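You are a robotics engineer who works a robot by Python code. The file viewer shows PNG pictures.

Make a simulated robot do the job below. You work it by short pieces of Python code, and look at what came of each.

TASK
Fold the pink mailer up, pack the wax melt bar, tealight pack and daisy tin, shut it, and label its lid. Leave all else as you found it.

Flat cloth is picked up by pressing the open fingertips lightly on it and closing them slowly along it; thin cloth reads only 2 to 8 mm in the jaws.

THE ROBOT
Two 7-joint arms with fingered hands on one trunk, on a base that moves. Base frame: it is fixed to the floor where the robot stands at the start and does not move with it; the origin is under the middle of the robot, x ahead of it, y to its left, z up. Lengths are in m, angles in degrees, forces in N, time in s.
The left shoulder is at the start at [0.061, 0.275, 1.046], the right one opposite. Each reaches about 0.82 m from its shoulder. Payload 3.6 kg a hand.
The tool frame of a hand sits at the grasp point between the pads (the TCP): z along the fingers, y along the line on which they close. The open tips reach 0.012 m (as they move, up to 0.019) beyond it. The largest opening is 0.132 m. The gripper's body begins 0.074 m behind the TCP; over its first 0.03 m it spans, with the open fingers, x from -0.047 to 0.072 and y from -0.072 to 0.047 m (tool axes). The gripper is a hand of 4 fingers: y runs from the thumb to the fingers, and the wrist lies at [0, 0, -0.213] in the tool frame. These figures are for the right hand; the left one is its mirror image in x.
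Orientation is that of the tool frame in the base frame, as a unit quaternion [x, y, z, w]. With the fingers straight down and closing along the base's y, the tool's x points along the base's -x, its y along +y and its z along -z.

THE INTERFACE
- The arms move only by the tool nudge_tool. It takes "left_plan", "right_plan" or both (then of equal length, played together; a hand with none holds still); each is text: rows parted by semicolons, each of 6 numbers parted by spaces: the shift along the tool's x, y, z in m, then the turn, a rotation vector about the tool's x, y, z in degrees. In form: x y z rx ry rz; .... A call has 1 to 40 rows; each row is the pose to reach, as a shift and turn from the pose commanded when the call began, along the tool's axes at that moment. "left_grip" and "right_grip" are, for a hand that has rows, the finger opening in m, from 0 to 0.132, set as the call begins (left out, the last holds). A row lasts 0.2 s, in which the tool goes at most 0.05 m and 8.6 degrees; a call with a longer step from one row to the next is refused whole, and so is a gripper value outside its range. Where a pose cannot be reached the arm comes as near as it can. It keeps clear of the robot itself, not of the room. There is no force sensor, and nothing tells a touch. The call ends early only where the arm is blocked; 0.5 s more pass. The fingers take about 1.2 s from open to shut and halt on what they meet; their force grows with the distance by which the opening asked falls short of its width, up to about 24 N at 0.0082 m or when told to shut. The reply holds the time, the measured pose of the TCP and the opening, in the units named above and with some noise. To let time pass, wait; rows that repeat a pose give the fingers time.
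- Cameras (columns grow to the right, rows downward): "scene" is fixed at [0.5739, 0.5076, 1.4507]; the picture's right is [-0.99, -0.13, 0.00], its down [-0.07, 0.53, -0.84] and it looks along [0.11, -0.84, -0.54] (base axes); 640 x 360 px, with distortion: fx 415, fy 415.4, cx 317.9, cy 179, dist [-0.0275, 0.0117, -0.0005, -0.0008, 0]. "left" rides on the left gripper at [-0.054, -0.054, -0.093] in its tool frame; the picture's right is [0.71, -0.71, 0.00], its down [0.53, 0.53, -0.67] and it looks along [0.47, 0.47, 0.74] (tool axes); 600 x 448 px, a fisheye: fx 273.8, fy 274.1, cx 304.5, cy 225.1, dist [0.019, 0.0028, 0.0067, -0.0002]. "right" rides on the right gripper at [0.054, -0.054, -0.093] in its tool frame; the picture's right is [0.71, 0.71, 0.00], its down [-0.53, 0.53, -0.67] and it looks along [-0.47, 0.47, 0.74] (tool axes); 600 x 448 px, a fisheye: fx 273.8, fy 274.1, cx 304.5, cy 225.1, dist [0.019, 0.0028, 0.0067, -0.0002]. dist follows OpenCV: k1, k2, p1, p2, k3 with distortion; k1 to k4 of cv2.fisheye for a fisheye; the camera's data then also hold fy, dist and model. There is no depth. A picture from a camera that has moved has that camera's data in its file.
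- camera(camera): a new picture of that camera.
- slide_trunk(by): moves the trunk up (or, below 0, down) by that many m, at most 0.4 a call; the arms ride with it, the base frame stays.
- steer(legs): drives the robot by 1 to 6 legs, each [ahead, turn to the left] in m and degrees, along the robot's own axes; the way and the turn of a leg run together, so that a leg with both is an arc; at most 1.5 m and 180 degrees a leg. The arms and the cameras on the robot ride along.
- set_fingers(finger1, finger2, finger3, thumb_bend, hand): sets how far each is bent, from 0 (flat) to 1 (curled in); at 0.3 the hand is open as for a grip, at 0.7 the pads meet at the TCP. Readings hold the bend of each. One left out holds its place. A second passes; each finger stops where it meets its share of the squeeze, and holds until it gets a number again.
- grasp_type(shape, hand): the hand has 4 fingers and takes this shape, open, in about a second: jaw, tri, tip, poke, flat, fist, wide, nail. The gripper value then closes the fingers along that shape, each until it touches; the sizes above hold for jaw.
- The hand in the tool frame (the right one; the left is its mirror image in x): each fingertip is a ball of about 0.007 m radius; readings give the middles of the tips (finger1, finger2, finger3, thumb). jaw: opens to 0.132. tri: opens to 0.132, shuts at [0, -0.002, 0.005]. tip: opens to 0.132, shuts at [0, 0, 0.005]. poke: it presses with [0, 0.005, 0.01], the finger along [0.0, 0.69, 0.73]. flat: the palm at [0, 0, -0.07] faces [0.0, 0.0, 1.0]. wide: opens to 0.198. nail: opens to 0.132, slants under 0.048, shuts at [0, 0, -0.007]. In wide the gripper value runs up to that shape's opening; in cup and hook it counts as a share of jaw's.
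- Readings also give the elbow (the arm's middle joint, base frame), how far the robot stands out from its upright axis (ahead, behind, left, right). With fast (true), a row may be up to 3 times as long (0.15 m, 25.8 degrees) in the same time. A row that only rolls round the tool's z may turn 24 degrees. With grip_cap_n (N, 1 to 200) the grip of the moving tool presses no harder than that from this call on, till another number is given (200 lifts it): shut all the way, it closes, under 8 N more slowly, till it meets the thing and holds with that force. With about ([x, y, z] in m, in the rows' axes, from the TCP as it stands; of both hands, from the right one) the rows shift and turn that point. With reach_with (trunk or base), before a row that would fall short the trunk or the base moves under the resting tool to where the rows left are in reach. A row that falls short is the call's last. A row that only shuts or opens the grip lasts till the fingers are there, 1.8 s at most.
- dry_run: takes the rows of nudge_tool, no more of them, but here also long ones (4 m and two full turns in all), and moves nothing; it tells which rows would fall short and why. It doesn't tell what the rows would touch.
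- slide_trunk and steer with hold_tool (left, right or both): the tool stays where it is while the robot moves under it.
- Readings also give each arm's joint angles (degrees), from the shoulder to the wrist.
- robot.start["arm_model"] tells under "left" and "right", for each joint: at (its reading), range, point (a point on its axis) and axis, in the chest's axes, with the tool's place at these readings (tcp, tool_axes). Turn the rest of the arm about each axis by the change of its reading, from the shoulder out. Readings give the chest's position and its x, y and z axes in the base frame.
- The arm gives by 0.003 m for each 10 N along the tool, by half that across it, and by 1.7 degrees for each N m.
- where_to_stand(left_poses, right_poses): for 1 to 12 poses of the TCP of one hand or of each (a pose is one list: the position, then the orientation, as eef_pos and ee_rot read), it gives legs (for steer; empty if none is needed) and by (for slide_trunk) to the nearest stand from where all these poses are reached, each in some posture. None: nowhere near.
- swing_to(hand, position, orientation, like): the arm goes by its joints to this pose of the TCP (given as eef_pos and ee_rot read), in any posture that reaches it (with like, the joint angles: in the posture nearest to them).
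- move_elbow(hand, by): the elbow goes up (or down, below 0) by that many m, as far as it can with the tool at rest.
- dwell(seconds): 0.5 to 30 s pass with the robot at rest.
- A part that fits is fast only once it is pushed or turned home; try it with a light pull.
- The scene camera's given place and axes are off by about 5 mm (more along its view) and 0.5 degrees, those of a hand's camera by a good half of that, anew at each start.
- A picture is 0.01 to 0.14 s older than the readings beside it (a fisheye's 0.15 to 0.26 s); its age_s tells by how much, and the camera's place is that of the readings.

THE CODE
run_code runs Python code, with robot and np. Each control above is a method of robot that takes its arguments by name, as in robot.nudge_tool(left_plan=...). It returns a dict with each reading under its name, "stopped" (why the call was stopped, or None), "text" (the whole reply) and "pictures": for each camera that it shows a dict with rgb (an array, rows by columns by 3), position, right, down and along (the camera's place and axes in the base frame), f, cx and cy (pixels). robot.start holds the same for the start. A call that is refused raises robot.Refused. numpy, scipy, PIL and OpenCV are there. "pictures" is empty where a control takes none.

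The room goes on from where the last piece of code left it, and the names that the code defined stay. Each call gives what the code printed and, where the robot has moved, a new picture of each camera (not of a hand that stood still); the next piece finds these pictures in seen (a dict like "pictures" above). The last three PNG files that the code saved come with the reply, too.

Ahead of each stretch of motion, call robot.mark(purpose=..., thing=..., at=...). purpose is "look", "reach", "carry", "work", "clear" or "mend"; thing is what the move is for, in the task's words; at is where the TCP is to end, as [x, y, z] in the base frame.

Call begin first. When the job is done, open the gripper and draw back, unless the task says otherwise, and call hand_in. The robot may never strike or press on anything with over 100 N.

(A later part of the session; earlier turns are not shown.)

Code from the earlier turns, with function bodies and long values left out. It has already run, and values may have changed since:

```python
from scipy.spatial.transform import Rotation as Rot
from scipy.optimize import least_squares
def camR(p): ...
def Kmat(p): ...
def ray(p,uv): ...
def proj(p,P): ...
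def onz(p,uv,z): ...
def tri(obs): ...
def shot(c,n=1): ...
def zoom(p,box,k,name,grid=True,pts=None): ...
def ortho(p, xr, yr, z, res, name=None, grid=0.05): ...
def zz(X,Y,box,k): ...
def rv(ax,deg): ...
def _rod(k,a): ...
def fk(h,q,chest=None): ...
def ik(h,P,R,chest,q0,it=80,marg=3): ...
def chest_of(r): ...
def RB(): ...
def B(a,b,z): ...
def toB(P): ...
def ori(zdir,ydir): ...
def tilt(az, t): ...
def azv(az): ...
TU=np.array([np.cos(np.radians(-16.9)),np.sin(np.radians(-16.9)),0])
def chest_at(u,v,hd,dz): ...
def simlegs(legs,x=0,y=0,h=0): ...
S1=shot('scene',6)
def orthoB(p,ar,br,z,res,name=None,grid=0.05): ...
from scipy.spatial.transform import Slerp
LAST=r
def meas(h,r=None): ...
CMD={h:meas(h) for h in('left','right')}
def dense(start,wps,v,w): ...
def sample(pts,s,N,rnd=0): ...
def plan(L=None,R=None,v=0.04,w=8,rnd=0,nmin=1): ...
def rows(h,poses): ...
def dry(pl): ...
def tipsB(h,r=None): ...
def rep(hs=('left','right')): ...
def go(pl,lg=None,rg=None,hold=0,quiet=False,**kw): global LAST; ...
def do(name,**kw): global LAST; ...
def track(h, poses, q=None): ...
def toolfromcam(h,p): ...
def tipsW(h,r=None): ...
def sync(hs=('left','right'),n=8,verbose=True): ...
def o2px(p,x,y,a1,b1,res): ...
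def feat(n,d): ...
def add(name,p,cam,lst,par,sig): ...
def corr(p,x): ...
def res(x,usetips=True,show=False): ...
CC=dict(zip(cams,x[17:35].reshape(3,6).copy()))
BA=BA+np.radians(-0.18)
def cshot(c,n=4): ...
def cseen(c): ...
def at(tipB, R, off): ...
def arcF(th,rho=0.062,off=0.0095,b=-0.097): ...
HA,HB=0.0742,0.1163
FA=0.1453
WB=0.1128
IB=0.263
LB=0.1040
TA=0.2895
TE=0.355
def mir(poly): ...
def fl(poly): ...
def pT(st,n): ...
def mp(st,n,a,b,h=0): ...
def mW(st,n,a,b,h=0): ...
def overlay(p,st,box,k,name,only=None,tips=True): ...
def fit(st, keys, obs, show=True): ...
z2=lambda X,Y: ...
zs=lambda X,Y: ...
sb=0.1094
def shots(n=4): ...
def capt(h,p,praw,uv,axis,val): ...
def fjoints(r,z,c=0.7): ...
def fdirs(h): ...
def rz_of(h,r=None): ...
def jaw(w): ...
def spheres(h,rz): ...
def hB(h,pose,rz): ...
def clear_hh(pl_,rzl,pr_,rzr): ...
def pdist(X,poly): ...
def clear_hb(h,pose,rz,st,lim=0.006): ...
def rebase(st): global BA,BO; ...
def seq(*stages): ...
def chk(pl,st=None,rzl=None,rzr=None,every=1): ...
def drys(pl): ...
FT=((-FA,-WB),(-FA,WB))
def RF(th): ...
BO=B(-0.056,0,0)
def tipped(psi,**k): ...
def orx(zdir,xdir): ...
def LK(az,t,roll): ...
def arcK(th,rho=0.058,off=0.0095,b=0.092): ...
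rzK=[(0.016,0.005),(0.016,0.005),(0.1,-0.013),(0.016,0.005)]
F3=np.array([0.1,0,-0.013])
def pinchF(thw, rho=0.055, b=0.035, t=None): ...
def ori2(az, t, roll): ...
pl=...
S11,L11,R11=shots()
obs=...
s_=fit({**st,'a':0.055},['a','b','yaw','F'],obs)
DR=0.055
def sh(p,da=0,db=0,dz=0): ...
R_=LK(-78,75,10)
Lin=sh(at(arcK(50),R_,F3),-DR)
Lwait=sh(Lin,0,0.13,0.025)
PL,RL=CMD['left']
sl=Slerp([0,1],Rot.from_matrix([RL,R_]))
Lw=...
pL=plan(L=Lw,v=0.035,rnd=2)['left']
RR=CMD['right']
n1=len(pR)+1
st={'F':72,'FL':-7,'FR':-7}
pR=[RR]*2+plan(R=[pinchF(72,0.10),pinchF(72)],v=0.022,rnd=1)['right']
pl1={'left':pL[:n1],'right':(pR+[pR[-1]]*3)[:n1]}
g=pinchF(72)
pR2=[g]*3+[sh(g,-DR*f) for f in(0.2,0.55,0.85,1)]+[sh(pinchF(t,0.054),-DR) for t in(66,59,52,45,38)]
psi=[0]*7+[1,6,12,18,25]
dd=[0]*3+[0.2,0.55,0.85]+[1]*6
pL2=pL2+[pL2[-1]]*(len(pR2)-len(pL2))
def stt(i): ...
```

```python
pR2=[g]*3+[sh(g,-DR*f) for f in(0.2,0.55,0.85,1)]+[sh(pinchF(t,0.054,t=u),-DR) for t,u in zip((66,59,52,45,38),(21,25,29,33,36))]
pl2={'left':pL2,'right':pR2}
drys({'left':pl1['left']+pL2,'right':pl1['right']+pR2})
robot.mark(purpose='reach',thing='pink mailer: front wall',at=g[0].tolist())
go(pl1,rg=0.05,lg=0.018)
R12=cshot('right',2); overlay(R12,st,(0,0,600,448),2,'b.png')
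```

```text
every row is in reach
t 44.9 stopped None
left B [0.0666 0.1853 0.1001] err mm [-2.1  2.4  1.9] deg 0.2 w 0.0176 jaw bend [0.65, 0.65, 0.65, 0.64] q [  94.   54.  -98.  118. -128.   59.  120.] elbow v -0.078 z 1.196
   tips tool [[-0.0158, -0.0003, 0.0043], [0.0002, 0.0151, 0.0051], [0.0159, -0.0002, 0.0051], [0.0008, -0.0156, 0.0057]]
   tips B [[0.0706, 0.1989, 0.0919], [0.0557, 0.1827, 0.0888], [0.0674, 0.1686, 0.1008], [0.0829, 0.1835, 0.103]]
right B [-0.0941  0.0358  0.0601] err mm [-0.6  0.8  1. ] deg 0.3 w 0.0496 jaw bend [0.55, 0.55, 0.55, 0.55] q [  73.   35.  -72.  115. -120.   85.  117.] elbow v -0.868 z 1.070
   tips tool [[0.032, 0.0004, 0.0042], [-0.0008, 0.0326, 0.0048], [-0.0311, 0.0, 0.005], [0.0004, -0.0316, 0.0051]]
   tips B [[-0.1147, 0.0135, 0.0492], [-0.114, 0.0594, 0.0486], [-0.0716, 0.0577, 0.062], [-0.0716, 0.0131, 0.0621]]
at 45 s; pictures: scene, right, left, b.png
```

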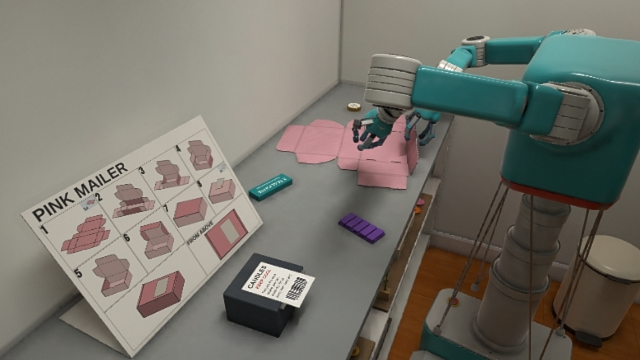

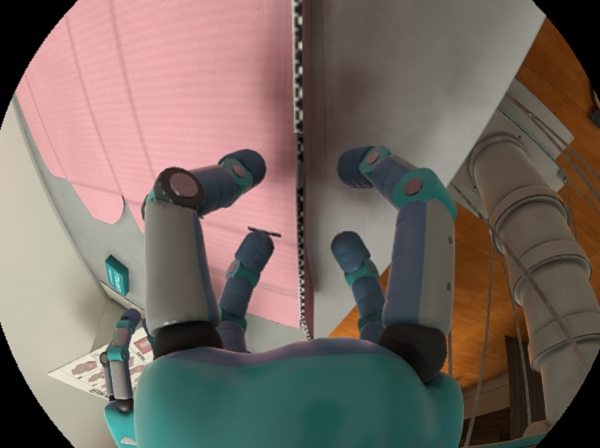

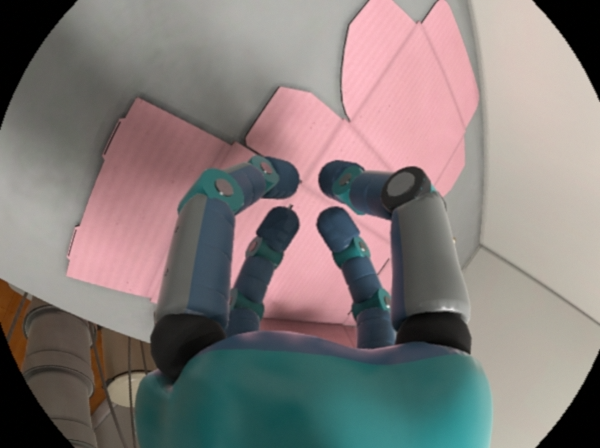

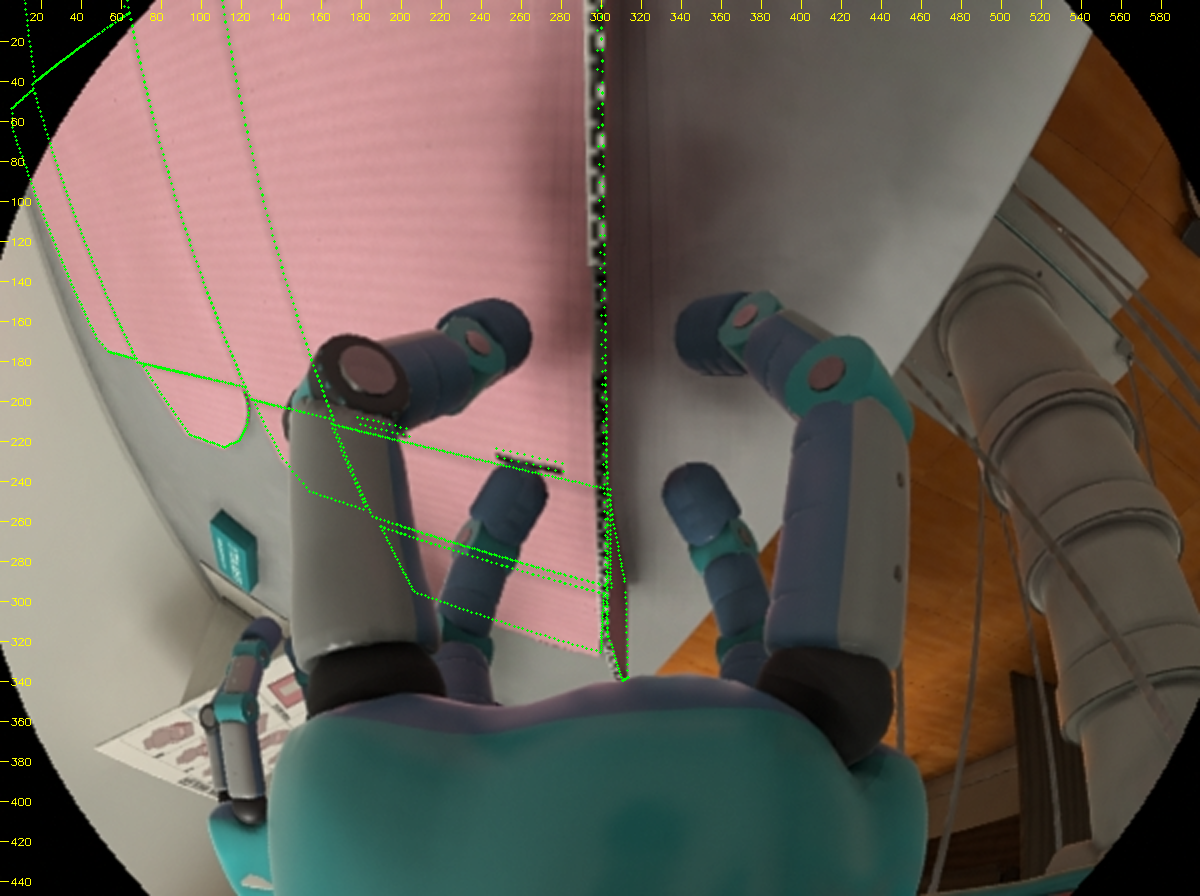

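```python
robot.mark(purpose='work',thing='pink mailer: tip it up by the front wall',at=pR2[-1][0].tolist())
go(pl2,rg=0.0)
BO=B(-DR,0,0)
robot.mark(purpose='reach',thing='pink mailer: back wall',at=Lin[0].tolist())
r=do('set_fingers',finger3=0,hand='left'); print(r['left_fingertips'])
S13,L13,R13=shots()
s_=tipped(25,F=63)
overlay(R13,s_,(0,0,600,448),2,'b.png'); overlay(L13,s_,(0,0,600,448),2,'c.png'); overlay(S13,s_,(270,30,470,200),6,'a.png')
```

```text
t 47.8 stopped None
left B [0.1632 0.2257 0.0791] err mm [-0.5 -0.1  0.4] deg 0.4 w 0.0176 jaw bend [0.65, 0.65, 0.65, 0.64] q [  54.   64.  -75.   88. -165.  -21.   47.] elbow v 0.022 z 1.061
   tips tool [[-0.0158, -0.0003, 0.0043], [0.0002, 0.0151, 0.0051], [0.0159, -0.0002, 0.0051], [0.0008, -0.0156, 0.0057]]
   tips B [[0.1793, 0.224, 0.081], [0.1659, 0.2251, 0.0634], [0.1487, 0.2183, 0.0752], [0.1616, 0.2157, 0.0923]]
right B [-0.1758  0.0344  0.0417] err mm [-0.7 -0.6  2.4] deg 0.3 w 0.0121 jaw bend [0.71, 0.71, 0.68, 0.65] q [  63.   40.  -84.  141. -155.   91.  135.] elbow v -0.908 z 1.021
   tips tool [[0.0051, 0.0, 0.0053], [0.0002, 0.0061, 0.0046], [-0.0117, 0.0001, 0.0022], [-0.0003, -0.0101, 0.003]]
   tips B [[-0.1756, 0.0308, 0.0353], [-0.1767, 0.0386, 0.0354], [-0.1679, 0.0427, 0.0448], [-0.1681, 0.0274, 0.0436]]
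[[-0.0158, -0.0003, 0.0043], [0.0002, 0.0151, 0.0051], [0.0632, 0.0006, 0.0079], [0.0008, -0.0156, 0.0057]]
at 49 s; pictures: scene, right, left, b.png, c.png, a.png
```

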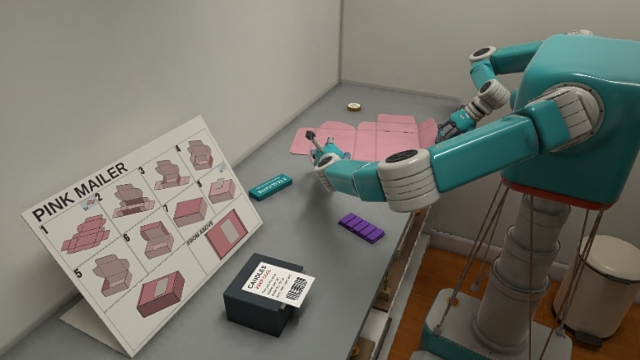

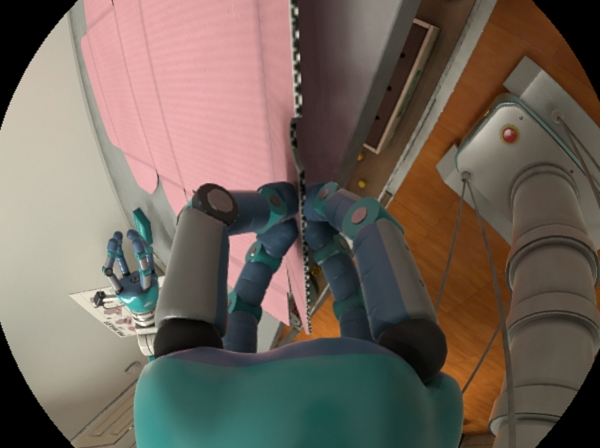

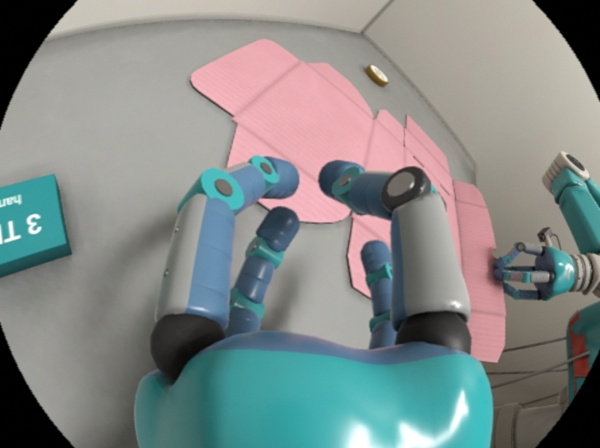

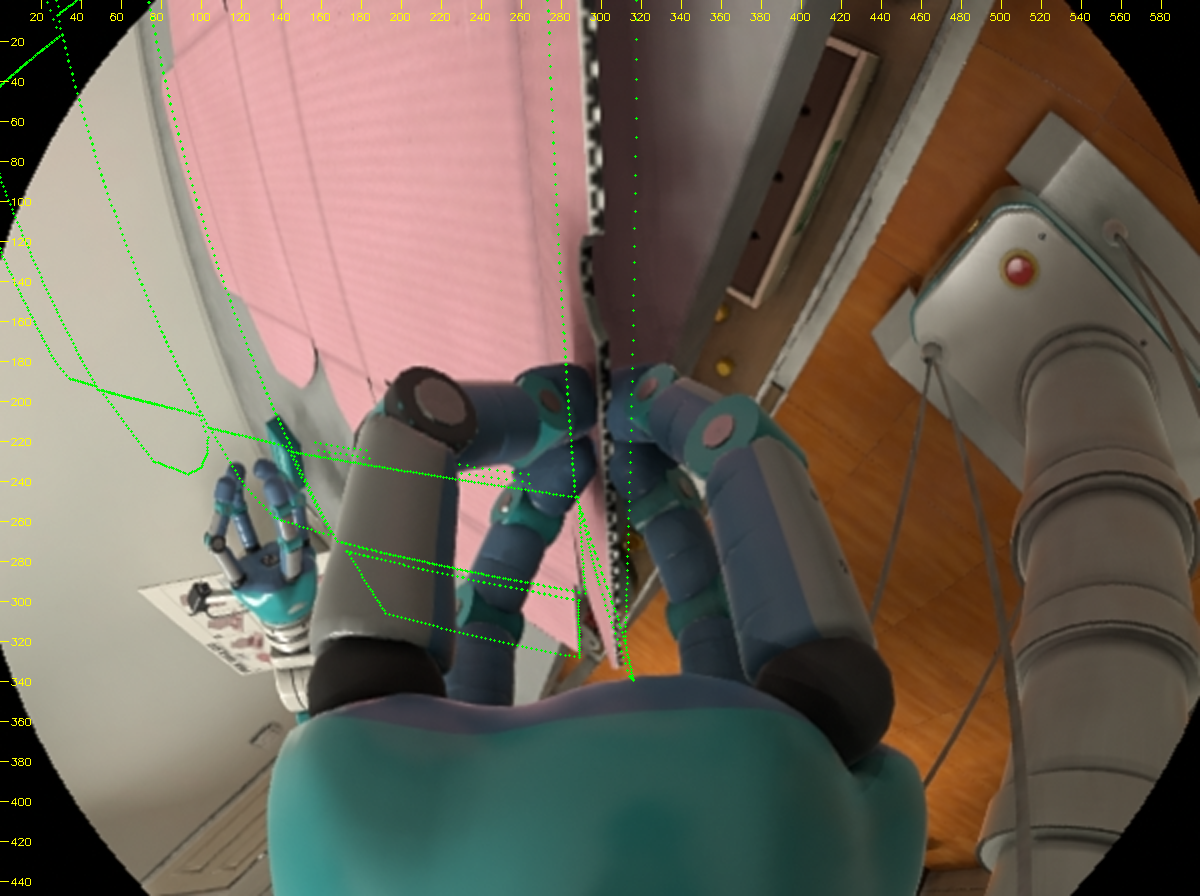

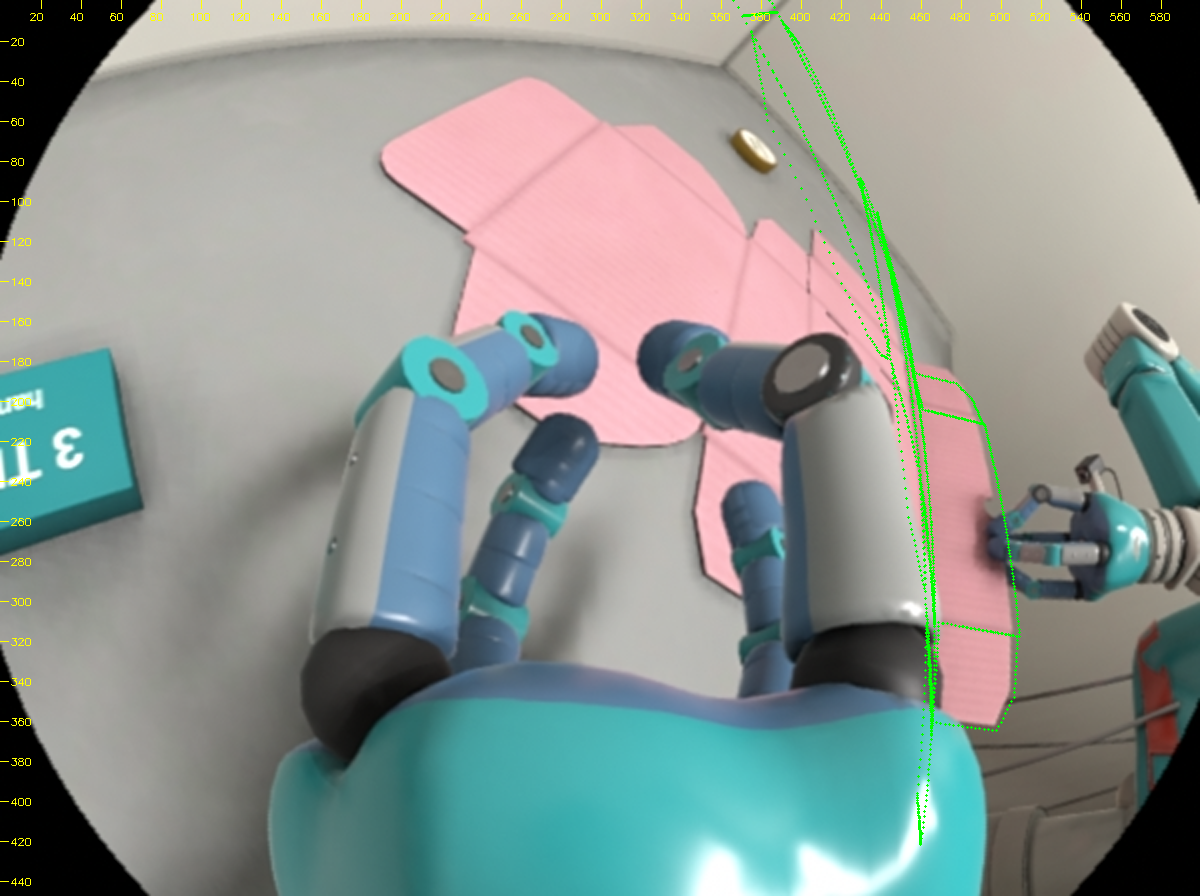

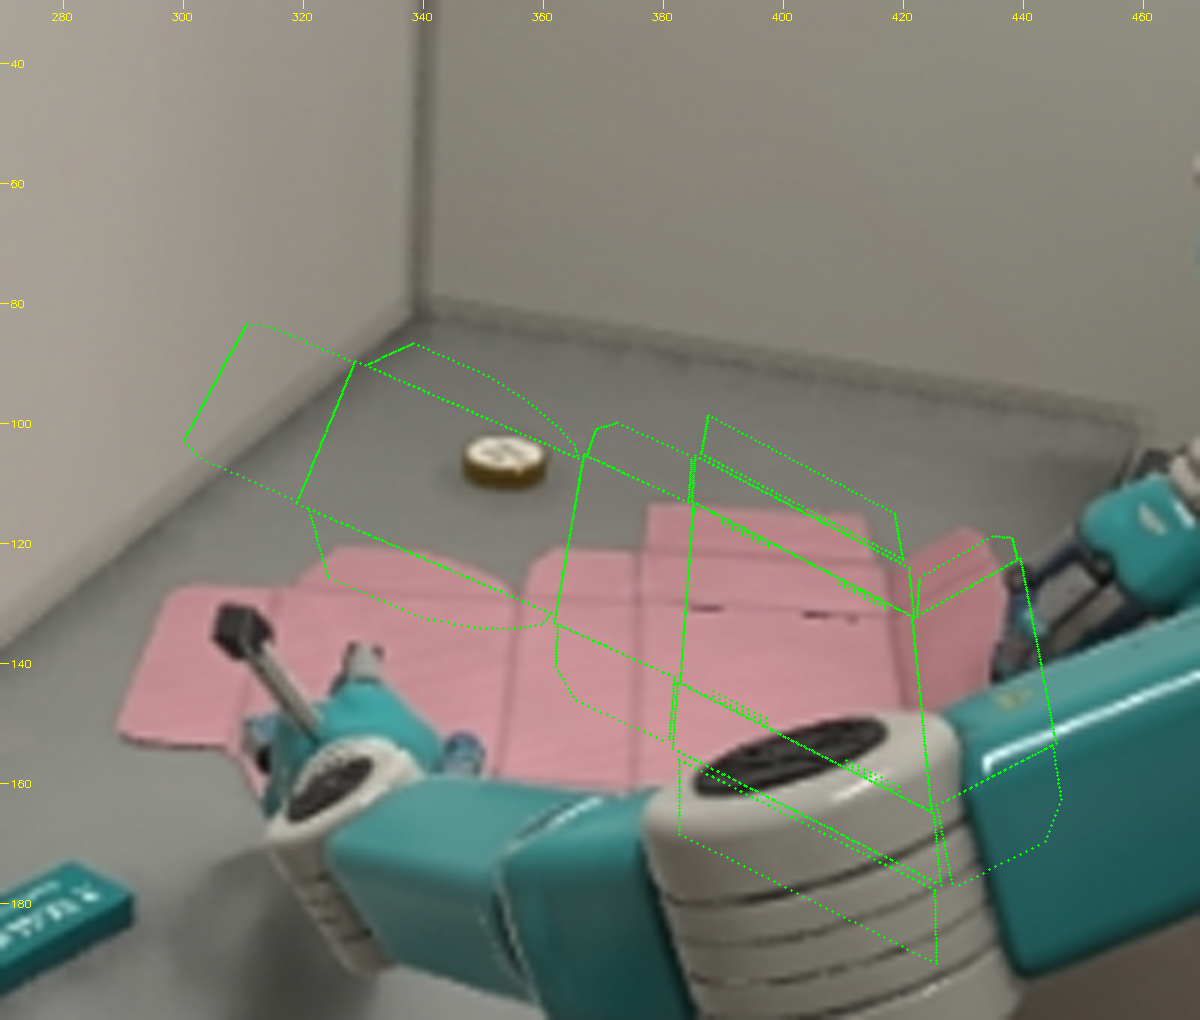

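```python
z6=lambda X,Y:zz(X,Y,(270,30),6)
obs=[(L13,'lid',TA,LB,z2(466,240)),(L13,'lid',TA,-LB,z2(609,124)),(L13,'lid',FA,LB,z2(704,427)),(L13,'lid',FA,-LB,z2(749,237)),(L13,'T',0.351,0.096,z2(382,157)),(L13,'T',0.351,-0.096,z2(528,77)),
(L13,'KL',0.1278,0.1829,z2(703,574)),(L13,'IR',0.0686,-IB,z2(813,229)),(L13,'FL',-0.1278,0.1829,z2(996,726)),(L13,'F',-FA,WB,z2(1014,634)),(L13,'F',-FA,-WB,z2(980,420)),(L13,'base',-HA,WB,z2(934,622)),
(S13,'base',0.0395,-sb,z6(707,608)),(S13,'base',-0.0395,-sb,z6(832,617)),(S13,'IR',0.0686,-IB,z6(648,505)),(S13,'IR',-0.0686,-IB,z6(864,514)),(S13,'T',0.351,0.096,z6(118,738)),
(R13,'IL',-0.0686,IB,z2(579,651)),(R13,'F',-FA,-0.0105,z2(590,236)),(R13,'base',(-HA,-0.1),(-HA,0.1),z2(521,100))]
s13=fit({'F':45},['a','b','z','yaw','rx','ry','F','K','lid','FL'],obs)
for n,a,b in[('base',-HA,0),('base',HA,0),('lid',FA,0),('lid',TA,0),('T',TE,0),('F',-FA,0.035)]: print(n,mp(s13,n,a,b).round(4))
overlay(L13,s13,(0,0,600,448),2,'c.png'); overlay(R13,s13,(0,0,600,448),2,'b.png')
print(proj(L13,meas('left')[0]+meas('left')[1]@F3)*2)
```

```text
{'a': 0.009, 'b': 0.0008, 'z': 0.0007, 'yaw': 2.2, 'rx': -0.2, 'ry': 1.3, 'F': 36.1, 'K': 0.4, 'lid': 1.7, 'FL': -6.7} res [1.1 2.4 2.6 2.9 3.7 4.1 0.7 0.6 0.7 2.8 3.4 3.1 1.7 0.4 0.3 0.2 0.6 2.3
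 1.9 0.9]
base [-0.0652 -0.002   0.0025]
base [ 0.0831  0.0036 -0.001 ]
lid [ 0.1541  0.0063 -0.0021]
lid [ 2.982e-01  1.170e-02 -1.000e-04]
T [0.3637 0.0142 0.0009]
F [-0.1229  0.0309  0.0456]
[[843.06633207 620.20437041]]
at 49 s; pictures: c.png, b.png
```

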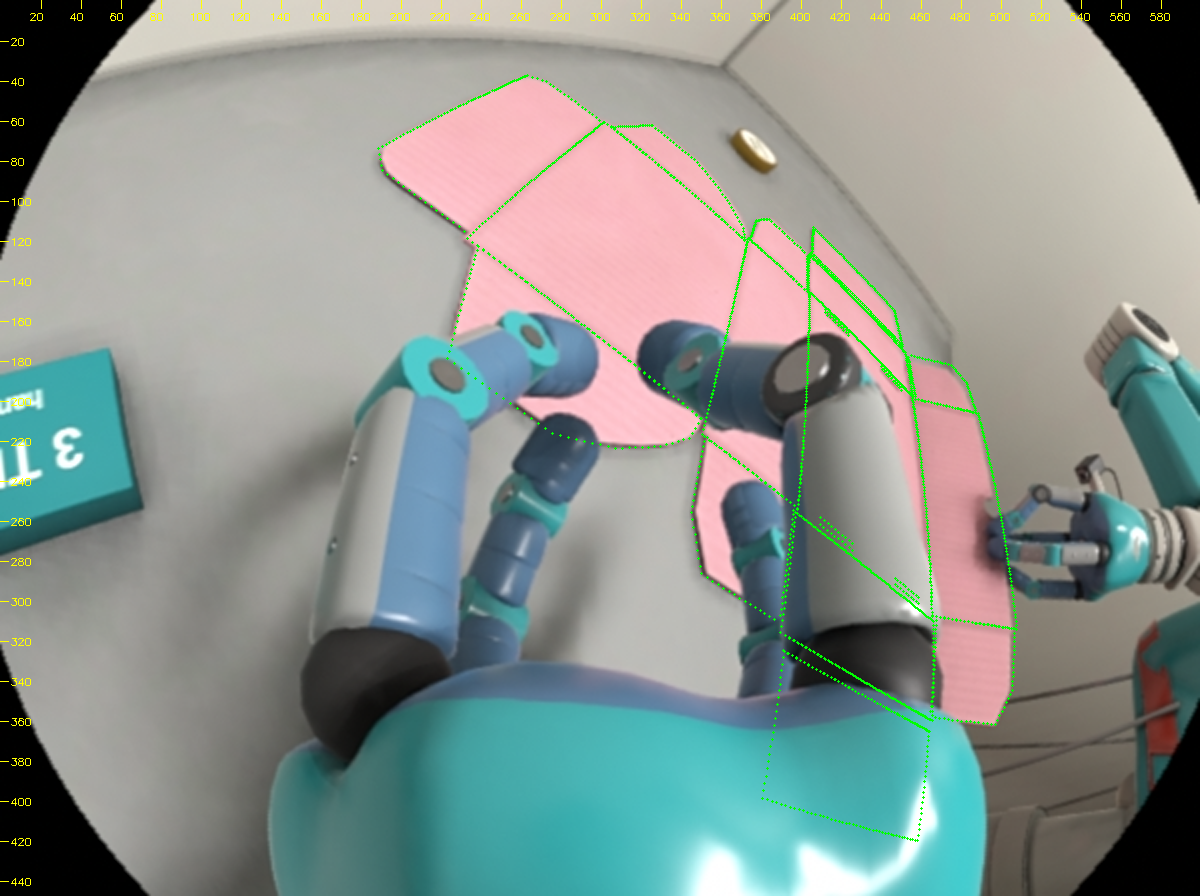

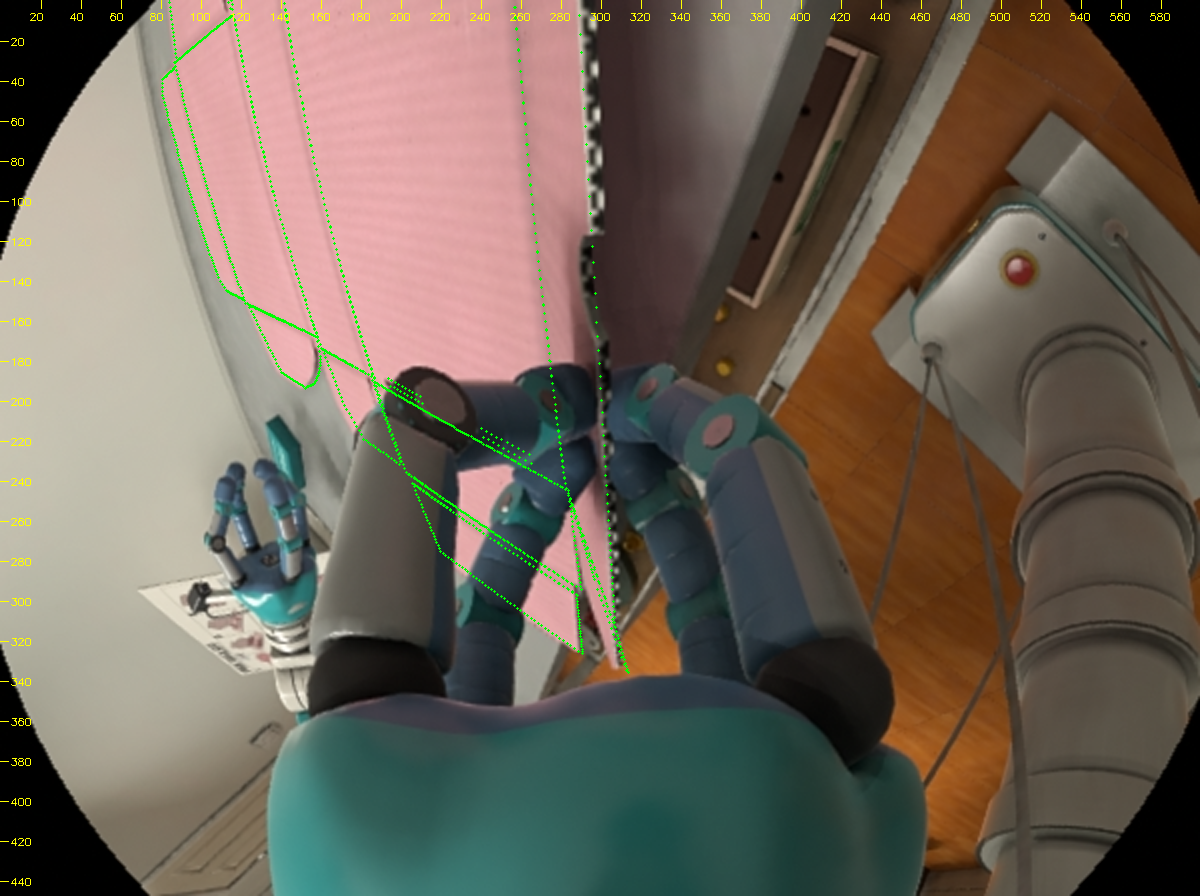

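```python
s13b=rebase({'a':s13['a'],'b':s13['b'],'yaw':s13['yaw']}); print(BO,np.degrees(BA),tipsB('right').mean(0))
st={'F':72,'FL':-7,'FR':-7}
def hung(h,da=0):
    s={**st,'K':3,'lid':2,'F':78}
    f=lambda x:[mp({**s,'ry':x[0],'z':x[1],'a':x[2]},'base',-HA,0)[2]-h,mp({**s,'ry':x[0],'z':x[1],'a':x[2]},'T',TE,0)[2]-0.002,mp({**s,'ry':x[0],'z':x[1],'a':x[2]},'T',TE,0)[0]-TE-da]
    x=least_squares(f,[15,0.1,0],x_scale=[1,.001,.001]).x; return {**s,'ry':x[0],'z':x[1],'a':x[2]}
sH=hung(0.14,-0.008); print(sH,mp(sH,'F',-HA-0.055,0.035),mp(sH,'DL',0.21,0.167),mp(sH,'DL',0.26,0.167))
for az,t,roll in[(-78,75,22),(-70,75,22),(-70,72,18),(-65,75,20)]:
    R_=LK(az,t,roll); p=at((0.205,0.135,0.02),R_,F3)
    q,e,er,pts=ik('left',*p,chest_of(LAST),LAST['left_joint angles'],it=30)
    print((az,t,roll),toB(p[0]).round(3),q.round(),round(e,4),toB(pts[3]).round(2),clear_hb('left',p,rzK,sH,0.012),clear_hb('left',p,rzK,{**st,'K':11},0.012))
def arcD(th,rho=0.132,off=0.0095,b=0.135): return arcK(th,rho,off,b)
def LKp(th): return at(arcD(th),LK(np.interp(th,[15,60,140],[-70,-75,-85]),np.interp(th,[15,60,140],[75,72,68]),np.interp(th,[15,60,100,140],[22,10,20,45])),F3)
for th in(15,30,45,60,75,90,105,120,135,144): print(th,toB(LKp(th)[0]).round(3),clear_hb('left',LKp(th),rzK,{**st,'K':th},0.012))
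pin=at((0.205,0.135,0.02),LK(-70,75,22),F3)
pl=plan(L=[sh(pin,0,0.07,0.01),pin]+[LKp(t) for t in(15,30,45,60,75,90,105,120,135,144)],v=0.03); print(len(pl['left'])); drys(pl); track('left',pl['left']);
```

```text
[ 0.45635706 -0.75513565  0.801     ] -0.2870788646292913 [-0.12483316  0.03879141  0.03990836]
{'F': 78, 'FL': -7, 'FR': -7, 'K': 3, 'lid': 2, 'ry': np.float64(21.710511270580234), 'z': np.float64(0.11255214329579044), 'a': np.float64(0.009876611087044105)} [-0.04978313  0.035       0.19421199] [0.20812338 0.167      0.04369275] [0.25601187 0.167      0.02931594]
(-78, 75, 22) [0.3   0.133 0.053] [  72.   41. -102.   50. -139.  -35.   29.] 0.0 [0.07 0.49 0.26] ['DL-f3m -4'] ['DL-f3m -8']
(-70, 75, 22) [0.3   0.146 0.053] [  66.   47.  -89.   63. -135.  -21.   18.] 0.0 [0.06 0.53 0.25] ['DL-f3m -3'] ['DL-f3m -8']
(-70, 72, 18) [0.302 0.147 0.045] [  69.   46.  -94.   62. -135.  -20.   25.] 0.0 [0.06 0.52 0.26] ['DL-f3m -3'] ['DL-f3d -8']
(-65, 75, 20) [0.299 0.155 0.05 ] [  59.   48.  -77.   69. -134.  -12.   12.] 0.0 [0.05 0.55 0.23] ['DL-f3m -1'] ['DL-f3m -8']
15 [0.299 0.146 0.06 ] ['DL-f3m -9']
30 [0.29  0.145 0.086] ['DL-f3m -8']
45 [0.273 0.144 0.108] ['DL-f3m -3']
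60 [0.248 0.143 0.124] ['DL-f3m -0']
75 [0.217 0.138 0.145] ['DL-f3d -0']
90 [0.182 0.132 0.158] ['DL-f3d -0']
105 [0.144 0.125 0.164] ['DL-f3d -0']
120 [0.104 0.115 0.167] ['DL-f3d 0']
135 [0.065 0.106 0.159] ['DL-f3d 0']
144 [0.047 0.103 0.148] ['DL-f3d -0']
16
every row is in reach
left end q [  52.   53.  -58.  121. -136.   28.  -18.] max err 0.0 0.0 elbow v min -0.065 end -0.015
at 49 s; pictures: scene
```

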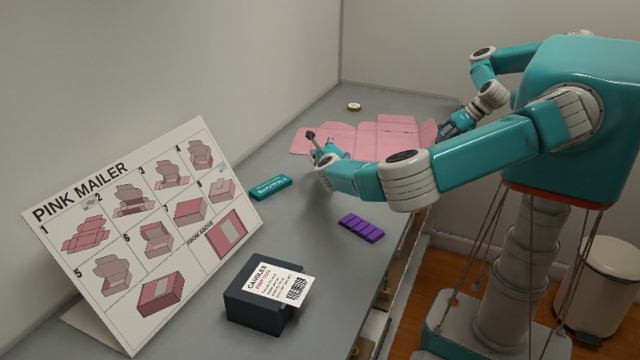

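```python
pin=at((0.195,0.13,0.02),LK(-66,75,21),F3)
print(clear_hb('left',pin,rzK,sH,0.015))
PR,RRc=CMD['right']; print(toB(PR))
RU=ori2(0,30,135)
up=at((-0.05,0.038,0.192),RU,[0,0,0.005])
mid=at((-0.10,0.038,0.085),ori2(0,34,135),[0,0,0.005])
pl=plan(L=[sh(pin,-0.01,0.07,0.02)],R=[mid,up],v=0.025,rnd=2); chk(pl,rzl=rzK); drys(pl)
robot.mark(purpose='work',thing='pink mailer: lift its front',at=up[0].tolist())
go(pl)
S14,L14,R14=shots()
overlay(L14,sH,(0,0,600,448),2,'c.png'); overlay(S14,sH,(270,30,470,200),6,'a.png')
```

```text
['DL-f3m -1']
[-0.12776289  0.03909486  0.0392908 ]
rows 7 hand-hand (0.2667, 'f3d', 'f3m') row 0
left end q [  60.   61.  -83.   83. -120.  -15.   -0.] max err 0.0 0.0 elbow v min 0.006 end 0.006
right end q [  89.   44.  -68.  128. -112.   85.  123.] max err 0.0 0.0 elbow v min -0.905 end -0.888
every row is in reach
t 51.7 stopped None
left B [0.2796 0.2181 0.0714] err mm [0.4 0.1 0.1] deg 0.1 w 0.0072 fingers bend [0.65, 0.65, 0.02, 0.64] q [  52.   60.  -70.   83. -147.  -10.   22.] elbow v 0.012 z 1.043
   tips tool [[-0.0158, -0.0003, 0.0043], [0.0002, 0.0151, 0.0051], [0.0985, 0.0003, -0.0107], [0.0008, -0.0156, 0.0057]]
   tips B [[0.2952, 0.2189, 0.076], [0.2848, 0.2191, 0.0564], [0.1877, 0.1985, 0.0398], [0.2775, 0.2072, 0.0837]]
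right B [-0.0513  0.0371  0.1959] err mm [ 1.2 -0.9 -0.4] deg 0.2 w 0.0115 jaw bend [0.71, 0.71, 0.7, 0.66] q [  85.   42.  -62.  128. -113.   90.  121.] elbow v -0.886 z 1.149
   tips tool [[0.005, -0.0008, 0.0037], [-0.0003, 0.0062, 0.0037], [-0.0104, 0.0002, 0.0027], [0.0008, -0.0094, 0.0024]]
   tips B [[-0.0521, 0.033, 0.1912], [-0.0531, 0.0417, 0.1906], [-0.0437, 0.0446, 0.1971], [-0.0449, 0.0299, 0.1969]]
at 52 s; pictures: scene, right, left, c.png, a.png
```

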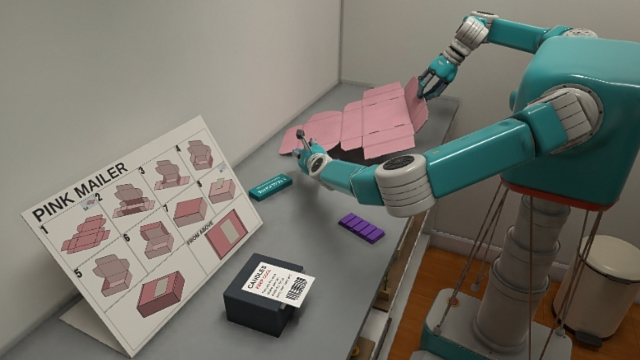

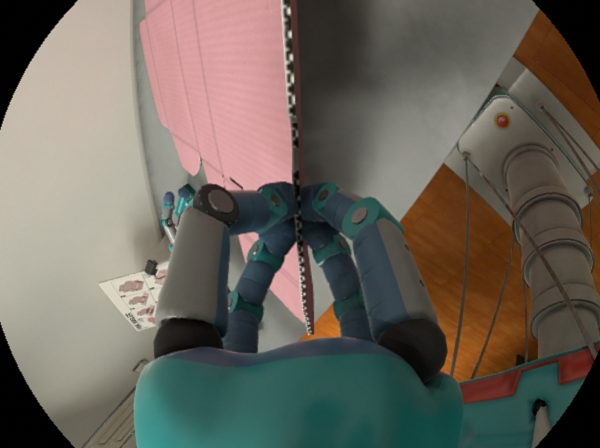

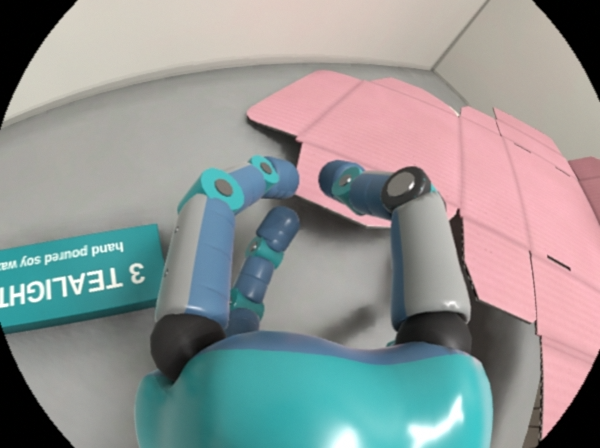

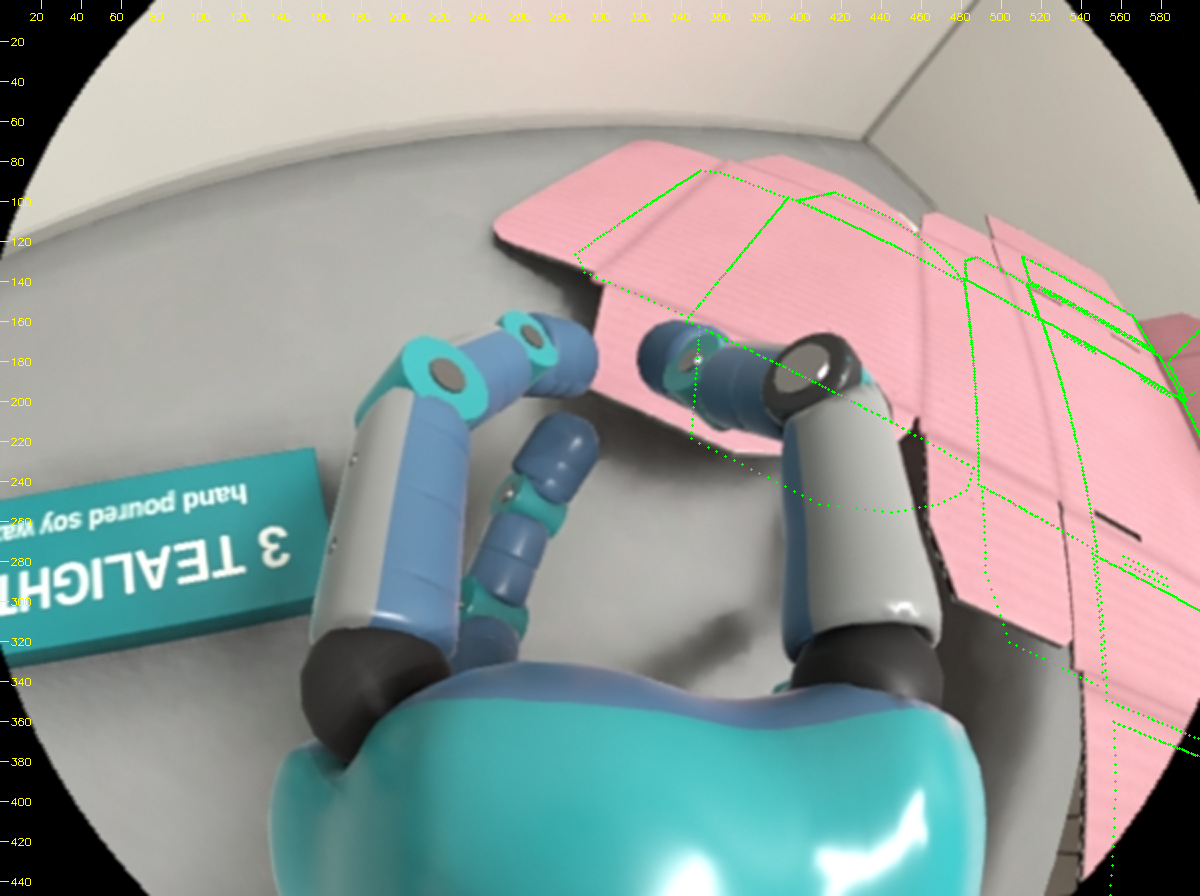

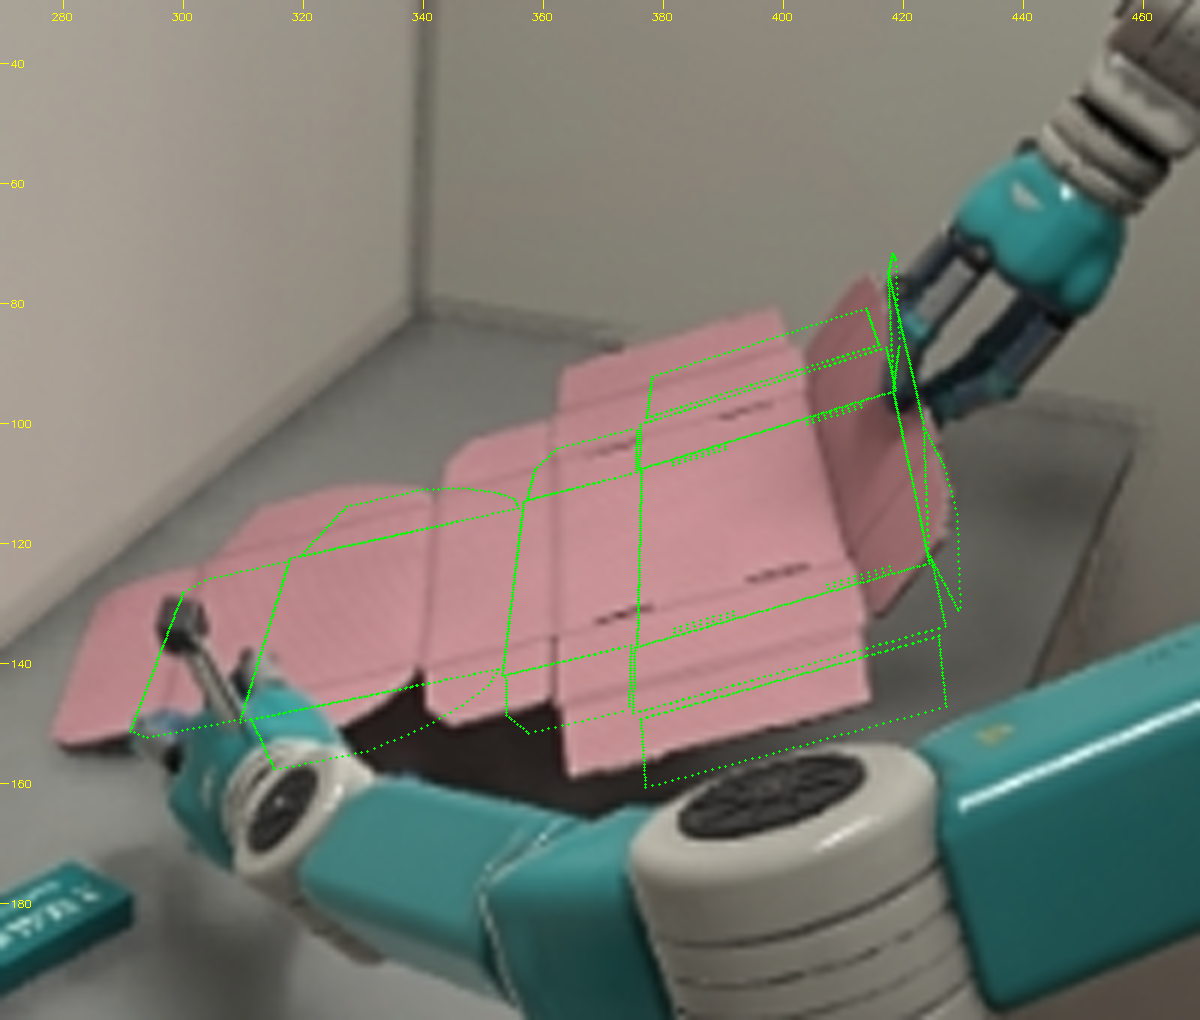

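```python
obs=[(L14,'lid',TA,LB,z2(597,281)),(L14,'T',0.351,0.096,z2(495,232)),(L14,'T',0.351,-0.096,z2(645,141)),(L14,'lid',FA,LB,z2(917,418)),(L14,'lid',FA,-LB,z2(918,231)),(L14,'KL',0.1278,0.1829,z2(958,597)),(L14,'IR',0.0686,-IB,z2(987,214)),
(L14,'base',0.055,sb,z2(1096,513)),(L14,'base',0.024,sb,z2(1141,539)),
(S14,'base',0.0395,sb,z6(624,615)),(S14,'base',-0.0395,sb,z6(778,573)),(S14,'base',0.0395,-sb,z6(610,448)),(S14,'base',-0.0395,-sb,z6(746,410)),(S14,'IR',0.0686,-IB,z6(563,366)),(S14,'IR',-0.0686,-IB,z6(779,309)),(S14,'IL',0.0686,IB,z6(567,776)),(S14,'IL',-0.0686,IB,z6(871,701)),(S14,'T',0.351,0.096,z6(52,738)),(S14,'F',-FA,WB,z6(940,470))]
s14=fit(sH,['a','b','z','yaw','rx','ry','F','K','lid','OL','OR'],obs)
for n,a,b in[('base',-HA,0),('base',HA,0),('lid',FA,0),('DL',0.21,0.167),('DL',0.26,0.167),('DL',0.185,0.154),('KL',0.128,0.183),('lid',TA,0.104),('T',TE,0.088),('T',TE,-0.088),('F',-HA-0.055,0.035)]: print(n,a,b,mp(s14,n,a,b).round(4),round(mW(s14,n,a,b)@TU,3))
# tealight pack, top corners
zoom(S1,(240,165,305,210),16,'a.png'); zoom(L14,(0,200,200,350),6,'b.png'); zoom(L13,(0,160,100,290),6,'c.png')
```

```text
{'a': 0.0548, 'b': 0.0014, 'z': 0.1131, 'yaw': 2.5, 'rx': -1.2, 'ry': 17.3, 'F': 37.4, 'K': -3.4, 'lid': 2.5, 'OL': 1.6, 'OR': -1.0} res [0.9 2.5 1.7 2.8 2.3 1.5 0.5 1.4 0.8 0.3 0.9 0.4 0.5 0.3 0.5 0.6 0.7 2.2
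 2.6]
base -0.0742 0 [-0.016  -0.0015  0.1352] 0.641
base 0.0742 0 [0.1255 0.0044 0.0909] 0.775
lid 0.1453 0 [0.1919 0.0072 0.0657] 0.838
DL 0.21 0.167 [0.2459 0.1766 0.0443] 0.841
DL 0.26 0.167 [0.2934 0.1786 0.0286] 0.886
DL 0.185 0.154 [0.2228 0.1626 0.0522] 0.823
KL 0.128 0.183 [0.1677 0.1893 0.0706] 0.763
lid 0.2895 0.104 [0.3241 0.1168 0.0198] 0.933
T 0.355 0.088 [ 0.387   0.1034 -0.0006] 0.997
T 0.355 -0.088 [ 0.3948 -0.0724  0.0006] 1.055
F -0.1292 0.035 [-0.0492  0.0323  0.18  ] 0.6
at 52 s; pictures: a.png, b.png, c.png
```

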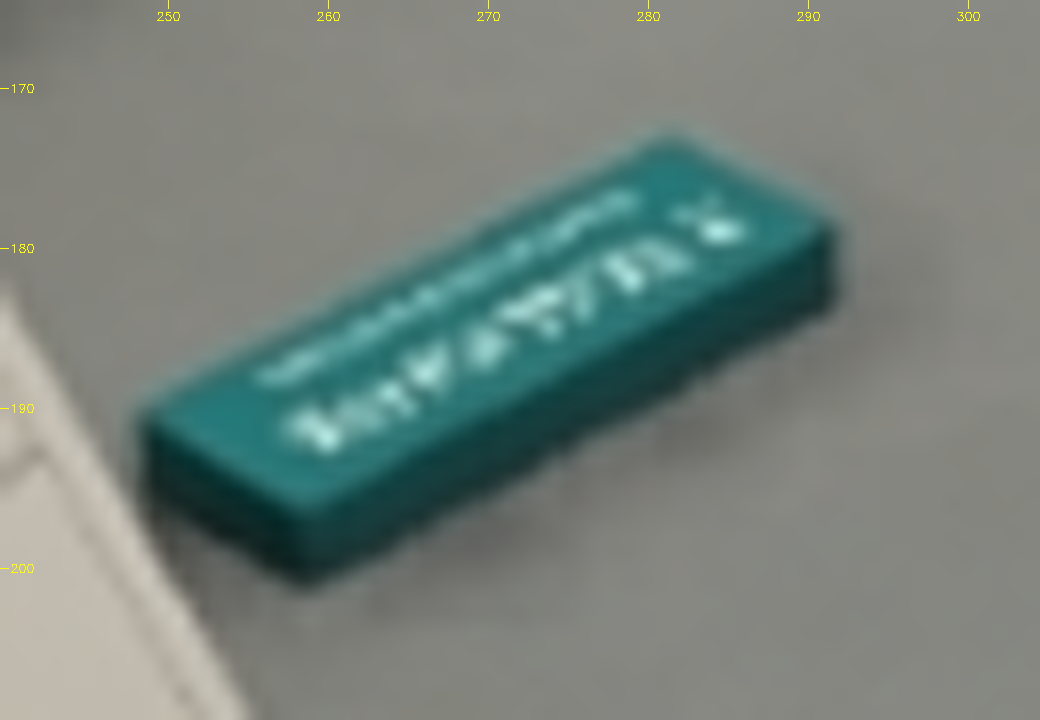

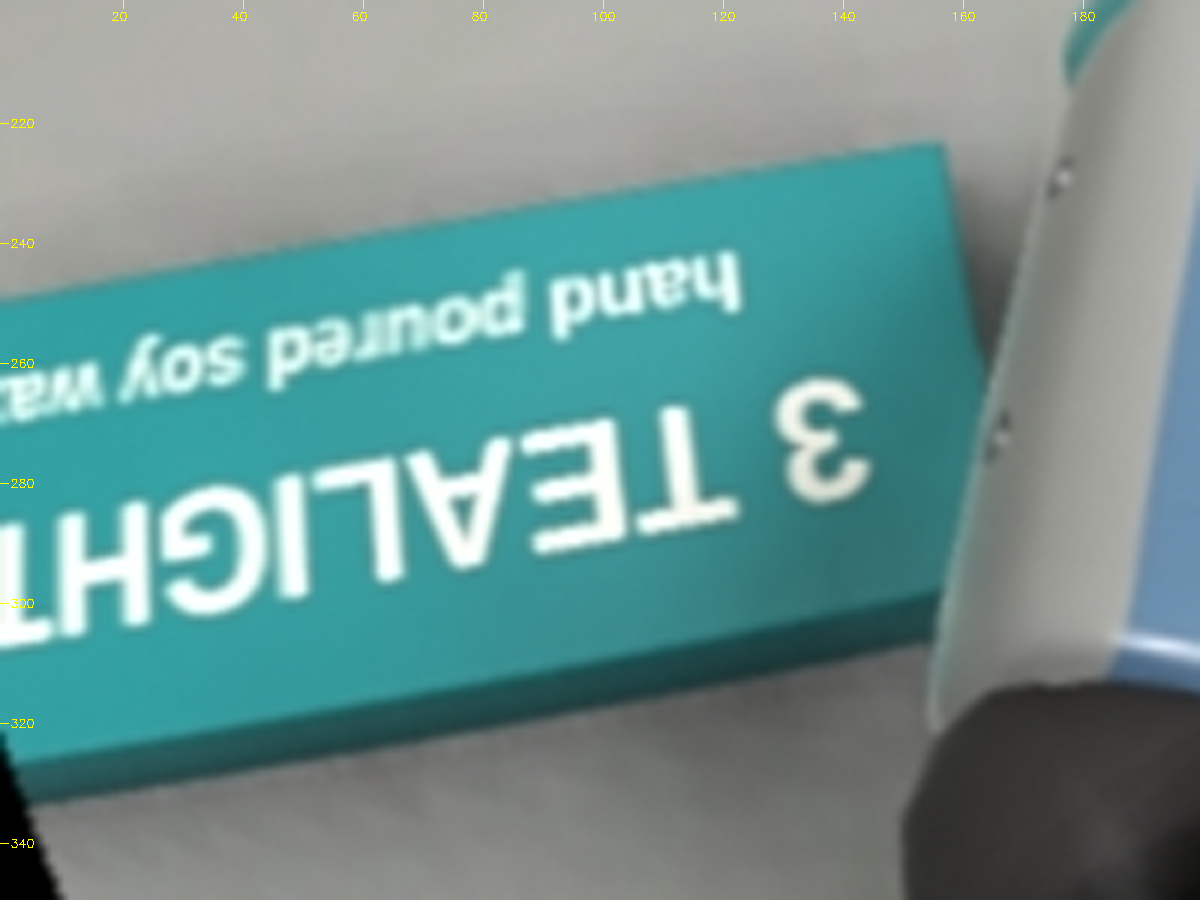

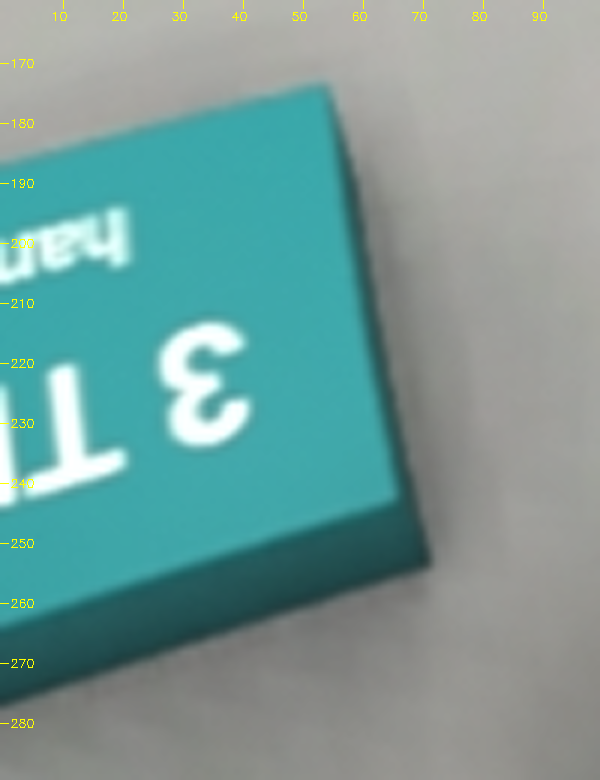

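```python
S1c=corr(S1,CC['scene'])
zt=lambda X,Y:zz(X,Y,(240,165),16)
c1,e1=tri([(S1c,zt(672,130)),(L14,zz(944,143,(0,200),6)),(L13,zz(328,84,(0,160),6))]); c2,e2=tri([(S1c,zt(836,222)),(L13,zz(398,497,(0,160),6))]); c2b,e3=tri([(S1c,zt(834,305)),(L13,zz(431,566,(0,160),6))])
print(c1,e1,c2,e2,c2b,e3)
zt_=(c1[2]+c2[2])/2
TEA=onz(S1c,[zt(672,130),zt(836,222),zt(305,513),zt(138,415)],zt_); print(TEA.round(4),toB(TEA).round(3),[np.linalg.norm(TEA[i]-TEA[i-1]).round(4) for i in range(4)])
overlay(R14,s14,(200,0,400,350),3,'a.png'); overlay(R13,{'F':36.1,'ry':1.3,'z':0.0007},(200,0,400,350),3,'b.png')
```

```text
[ 0.80200966 -0.50738738  0.81902474] [0.0015022202856182737, 0.00019633256304172023, 0.0014361624612915572] [ 0.76737008 -0.48192296  0.81850977] [0.0010595428432916615, 0.0010595428432916536] [ 0.7679999  -0.48183059  0.80077458] [0.001343151912079639, 0.0013431519120795498]
[[ 0.8036 -0.5095  0.8188]
 [ 0.7684 -0.4823  0.8188]
 [ 0.8404 -0.3815  0.8188]
 [ 0.8758 -0.4065  0.8188]] [[0.346 0.247 0.018]
 [0.311 0.274 0.018]
 [0.382 0.376 0.018]
 [0.418 0.351 0.018]] [np.float64(0.1258), np.float64(0.0445), np.float64(0.1239), np.float64(0.0433)]
at 52 s; pictures: a.png, b.png
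```

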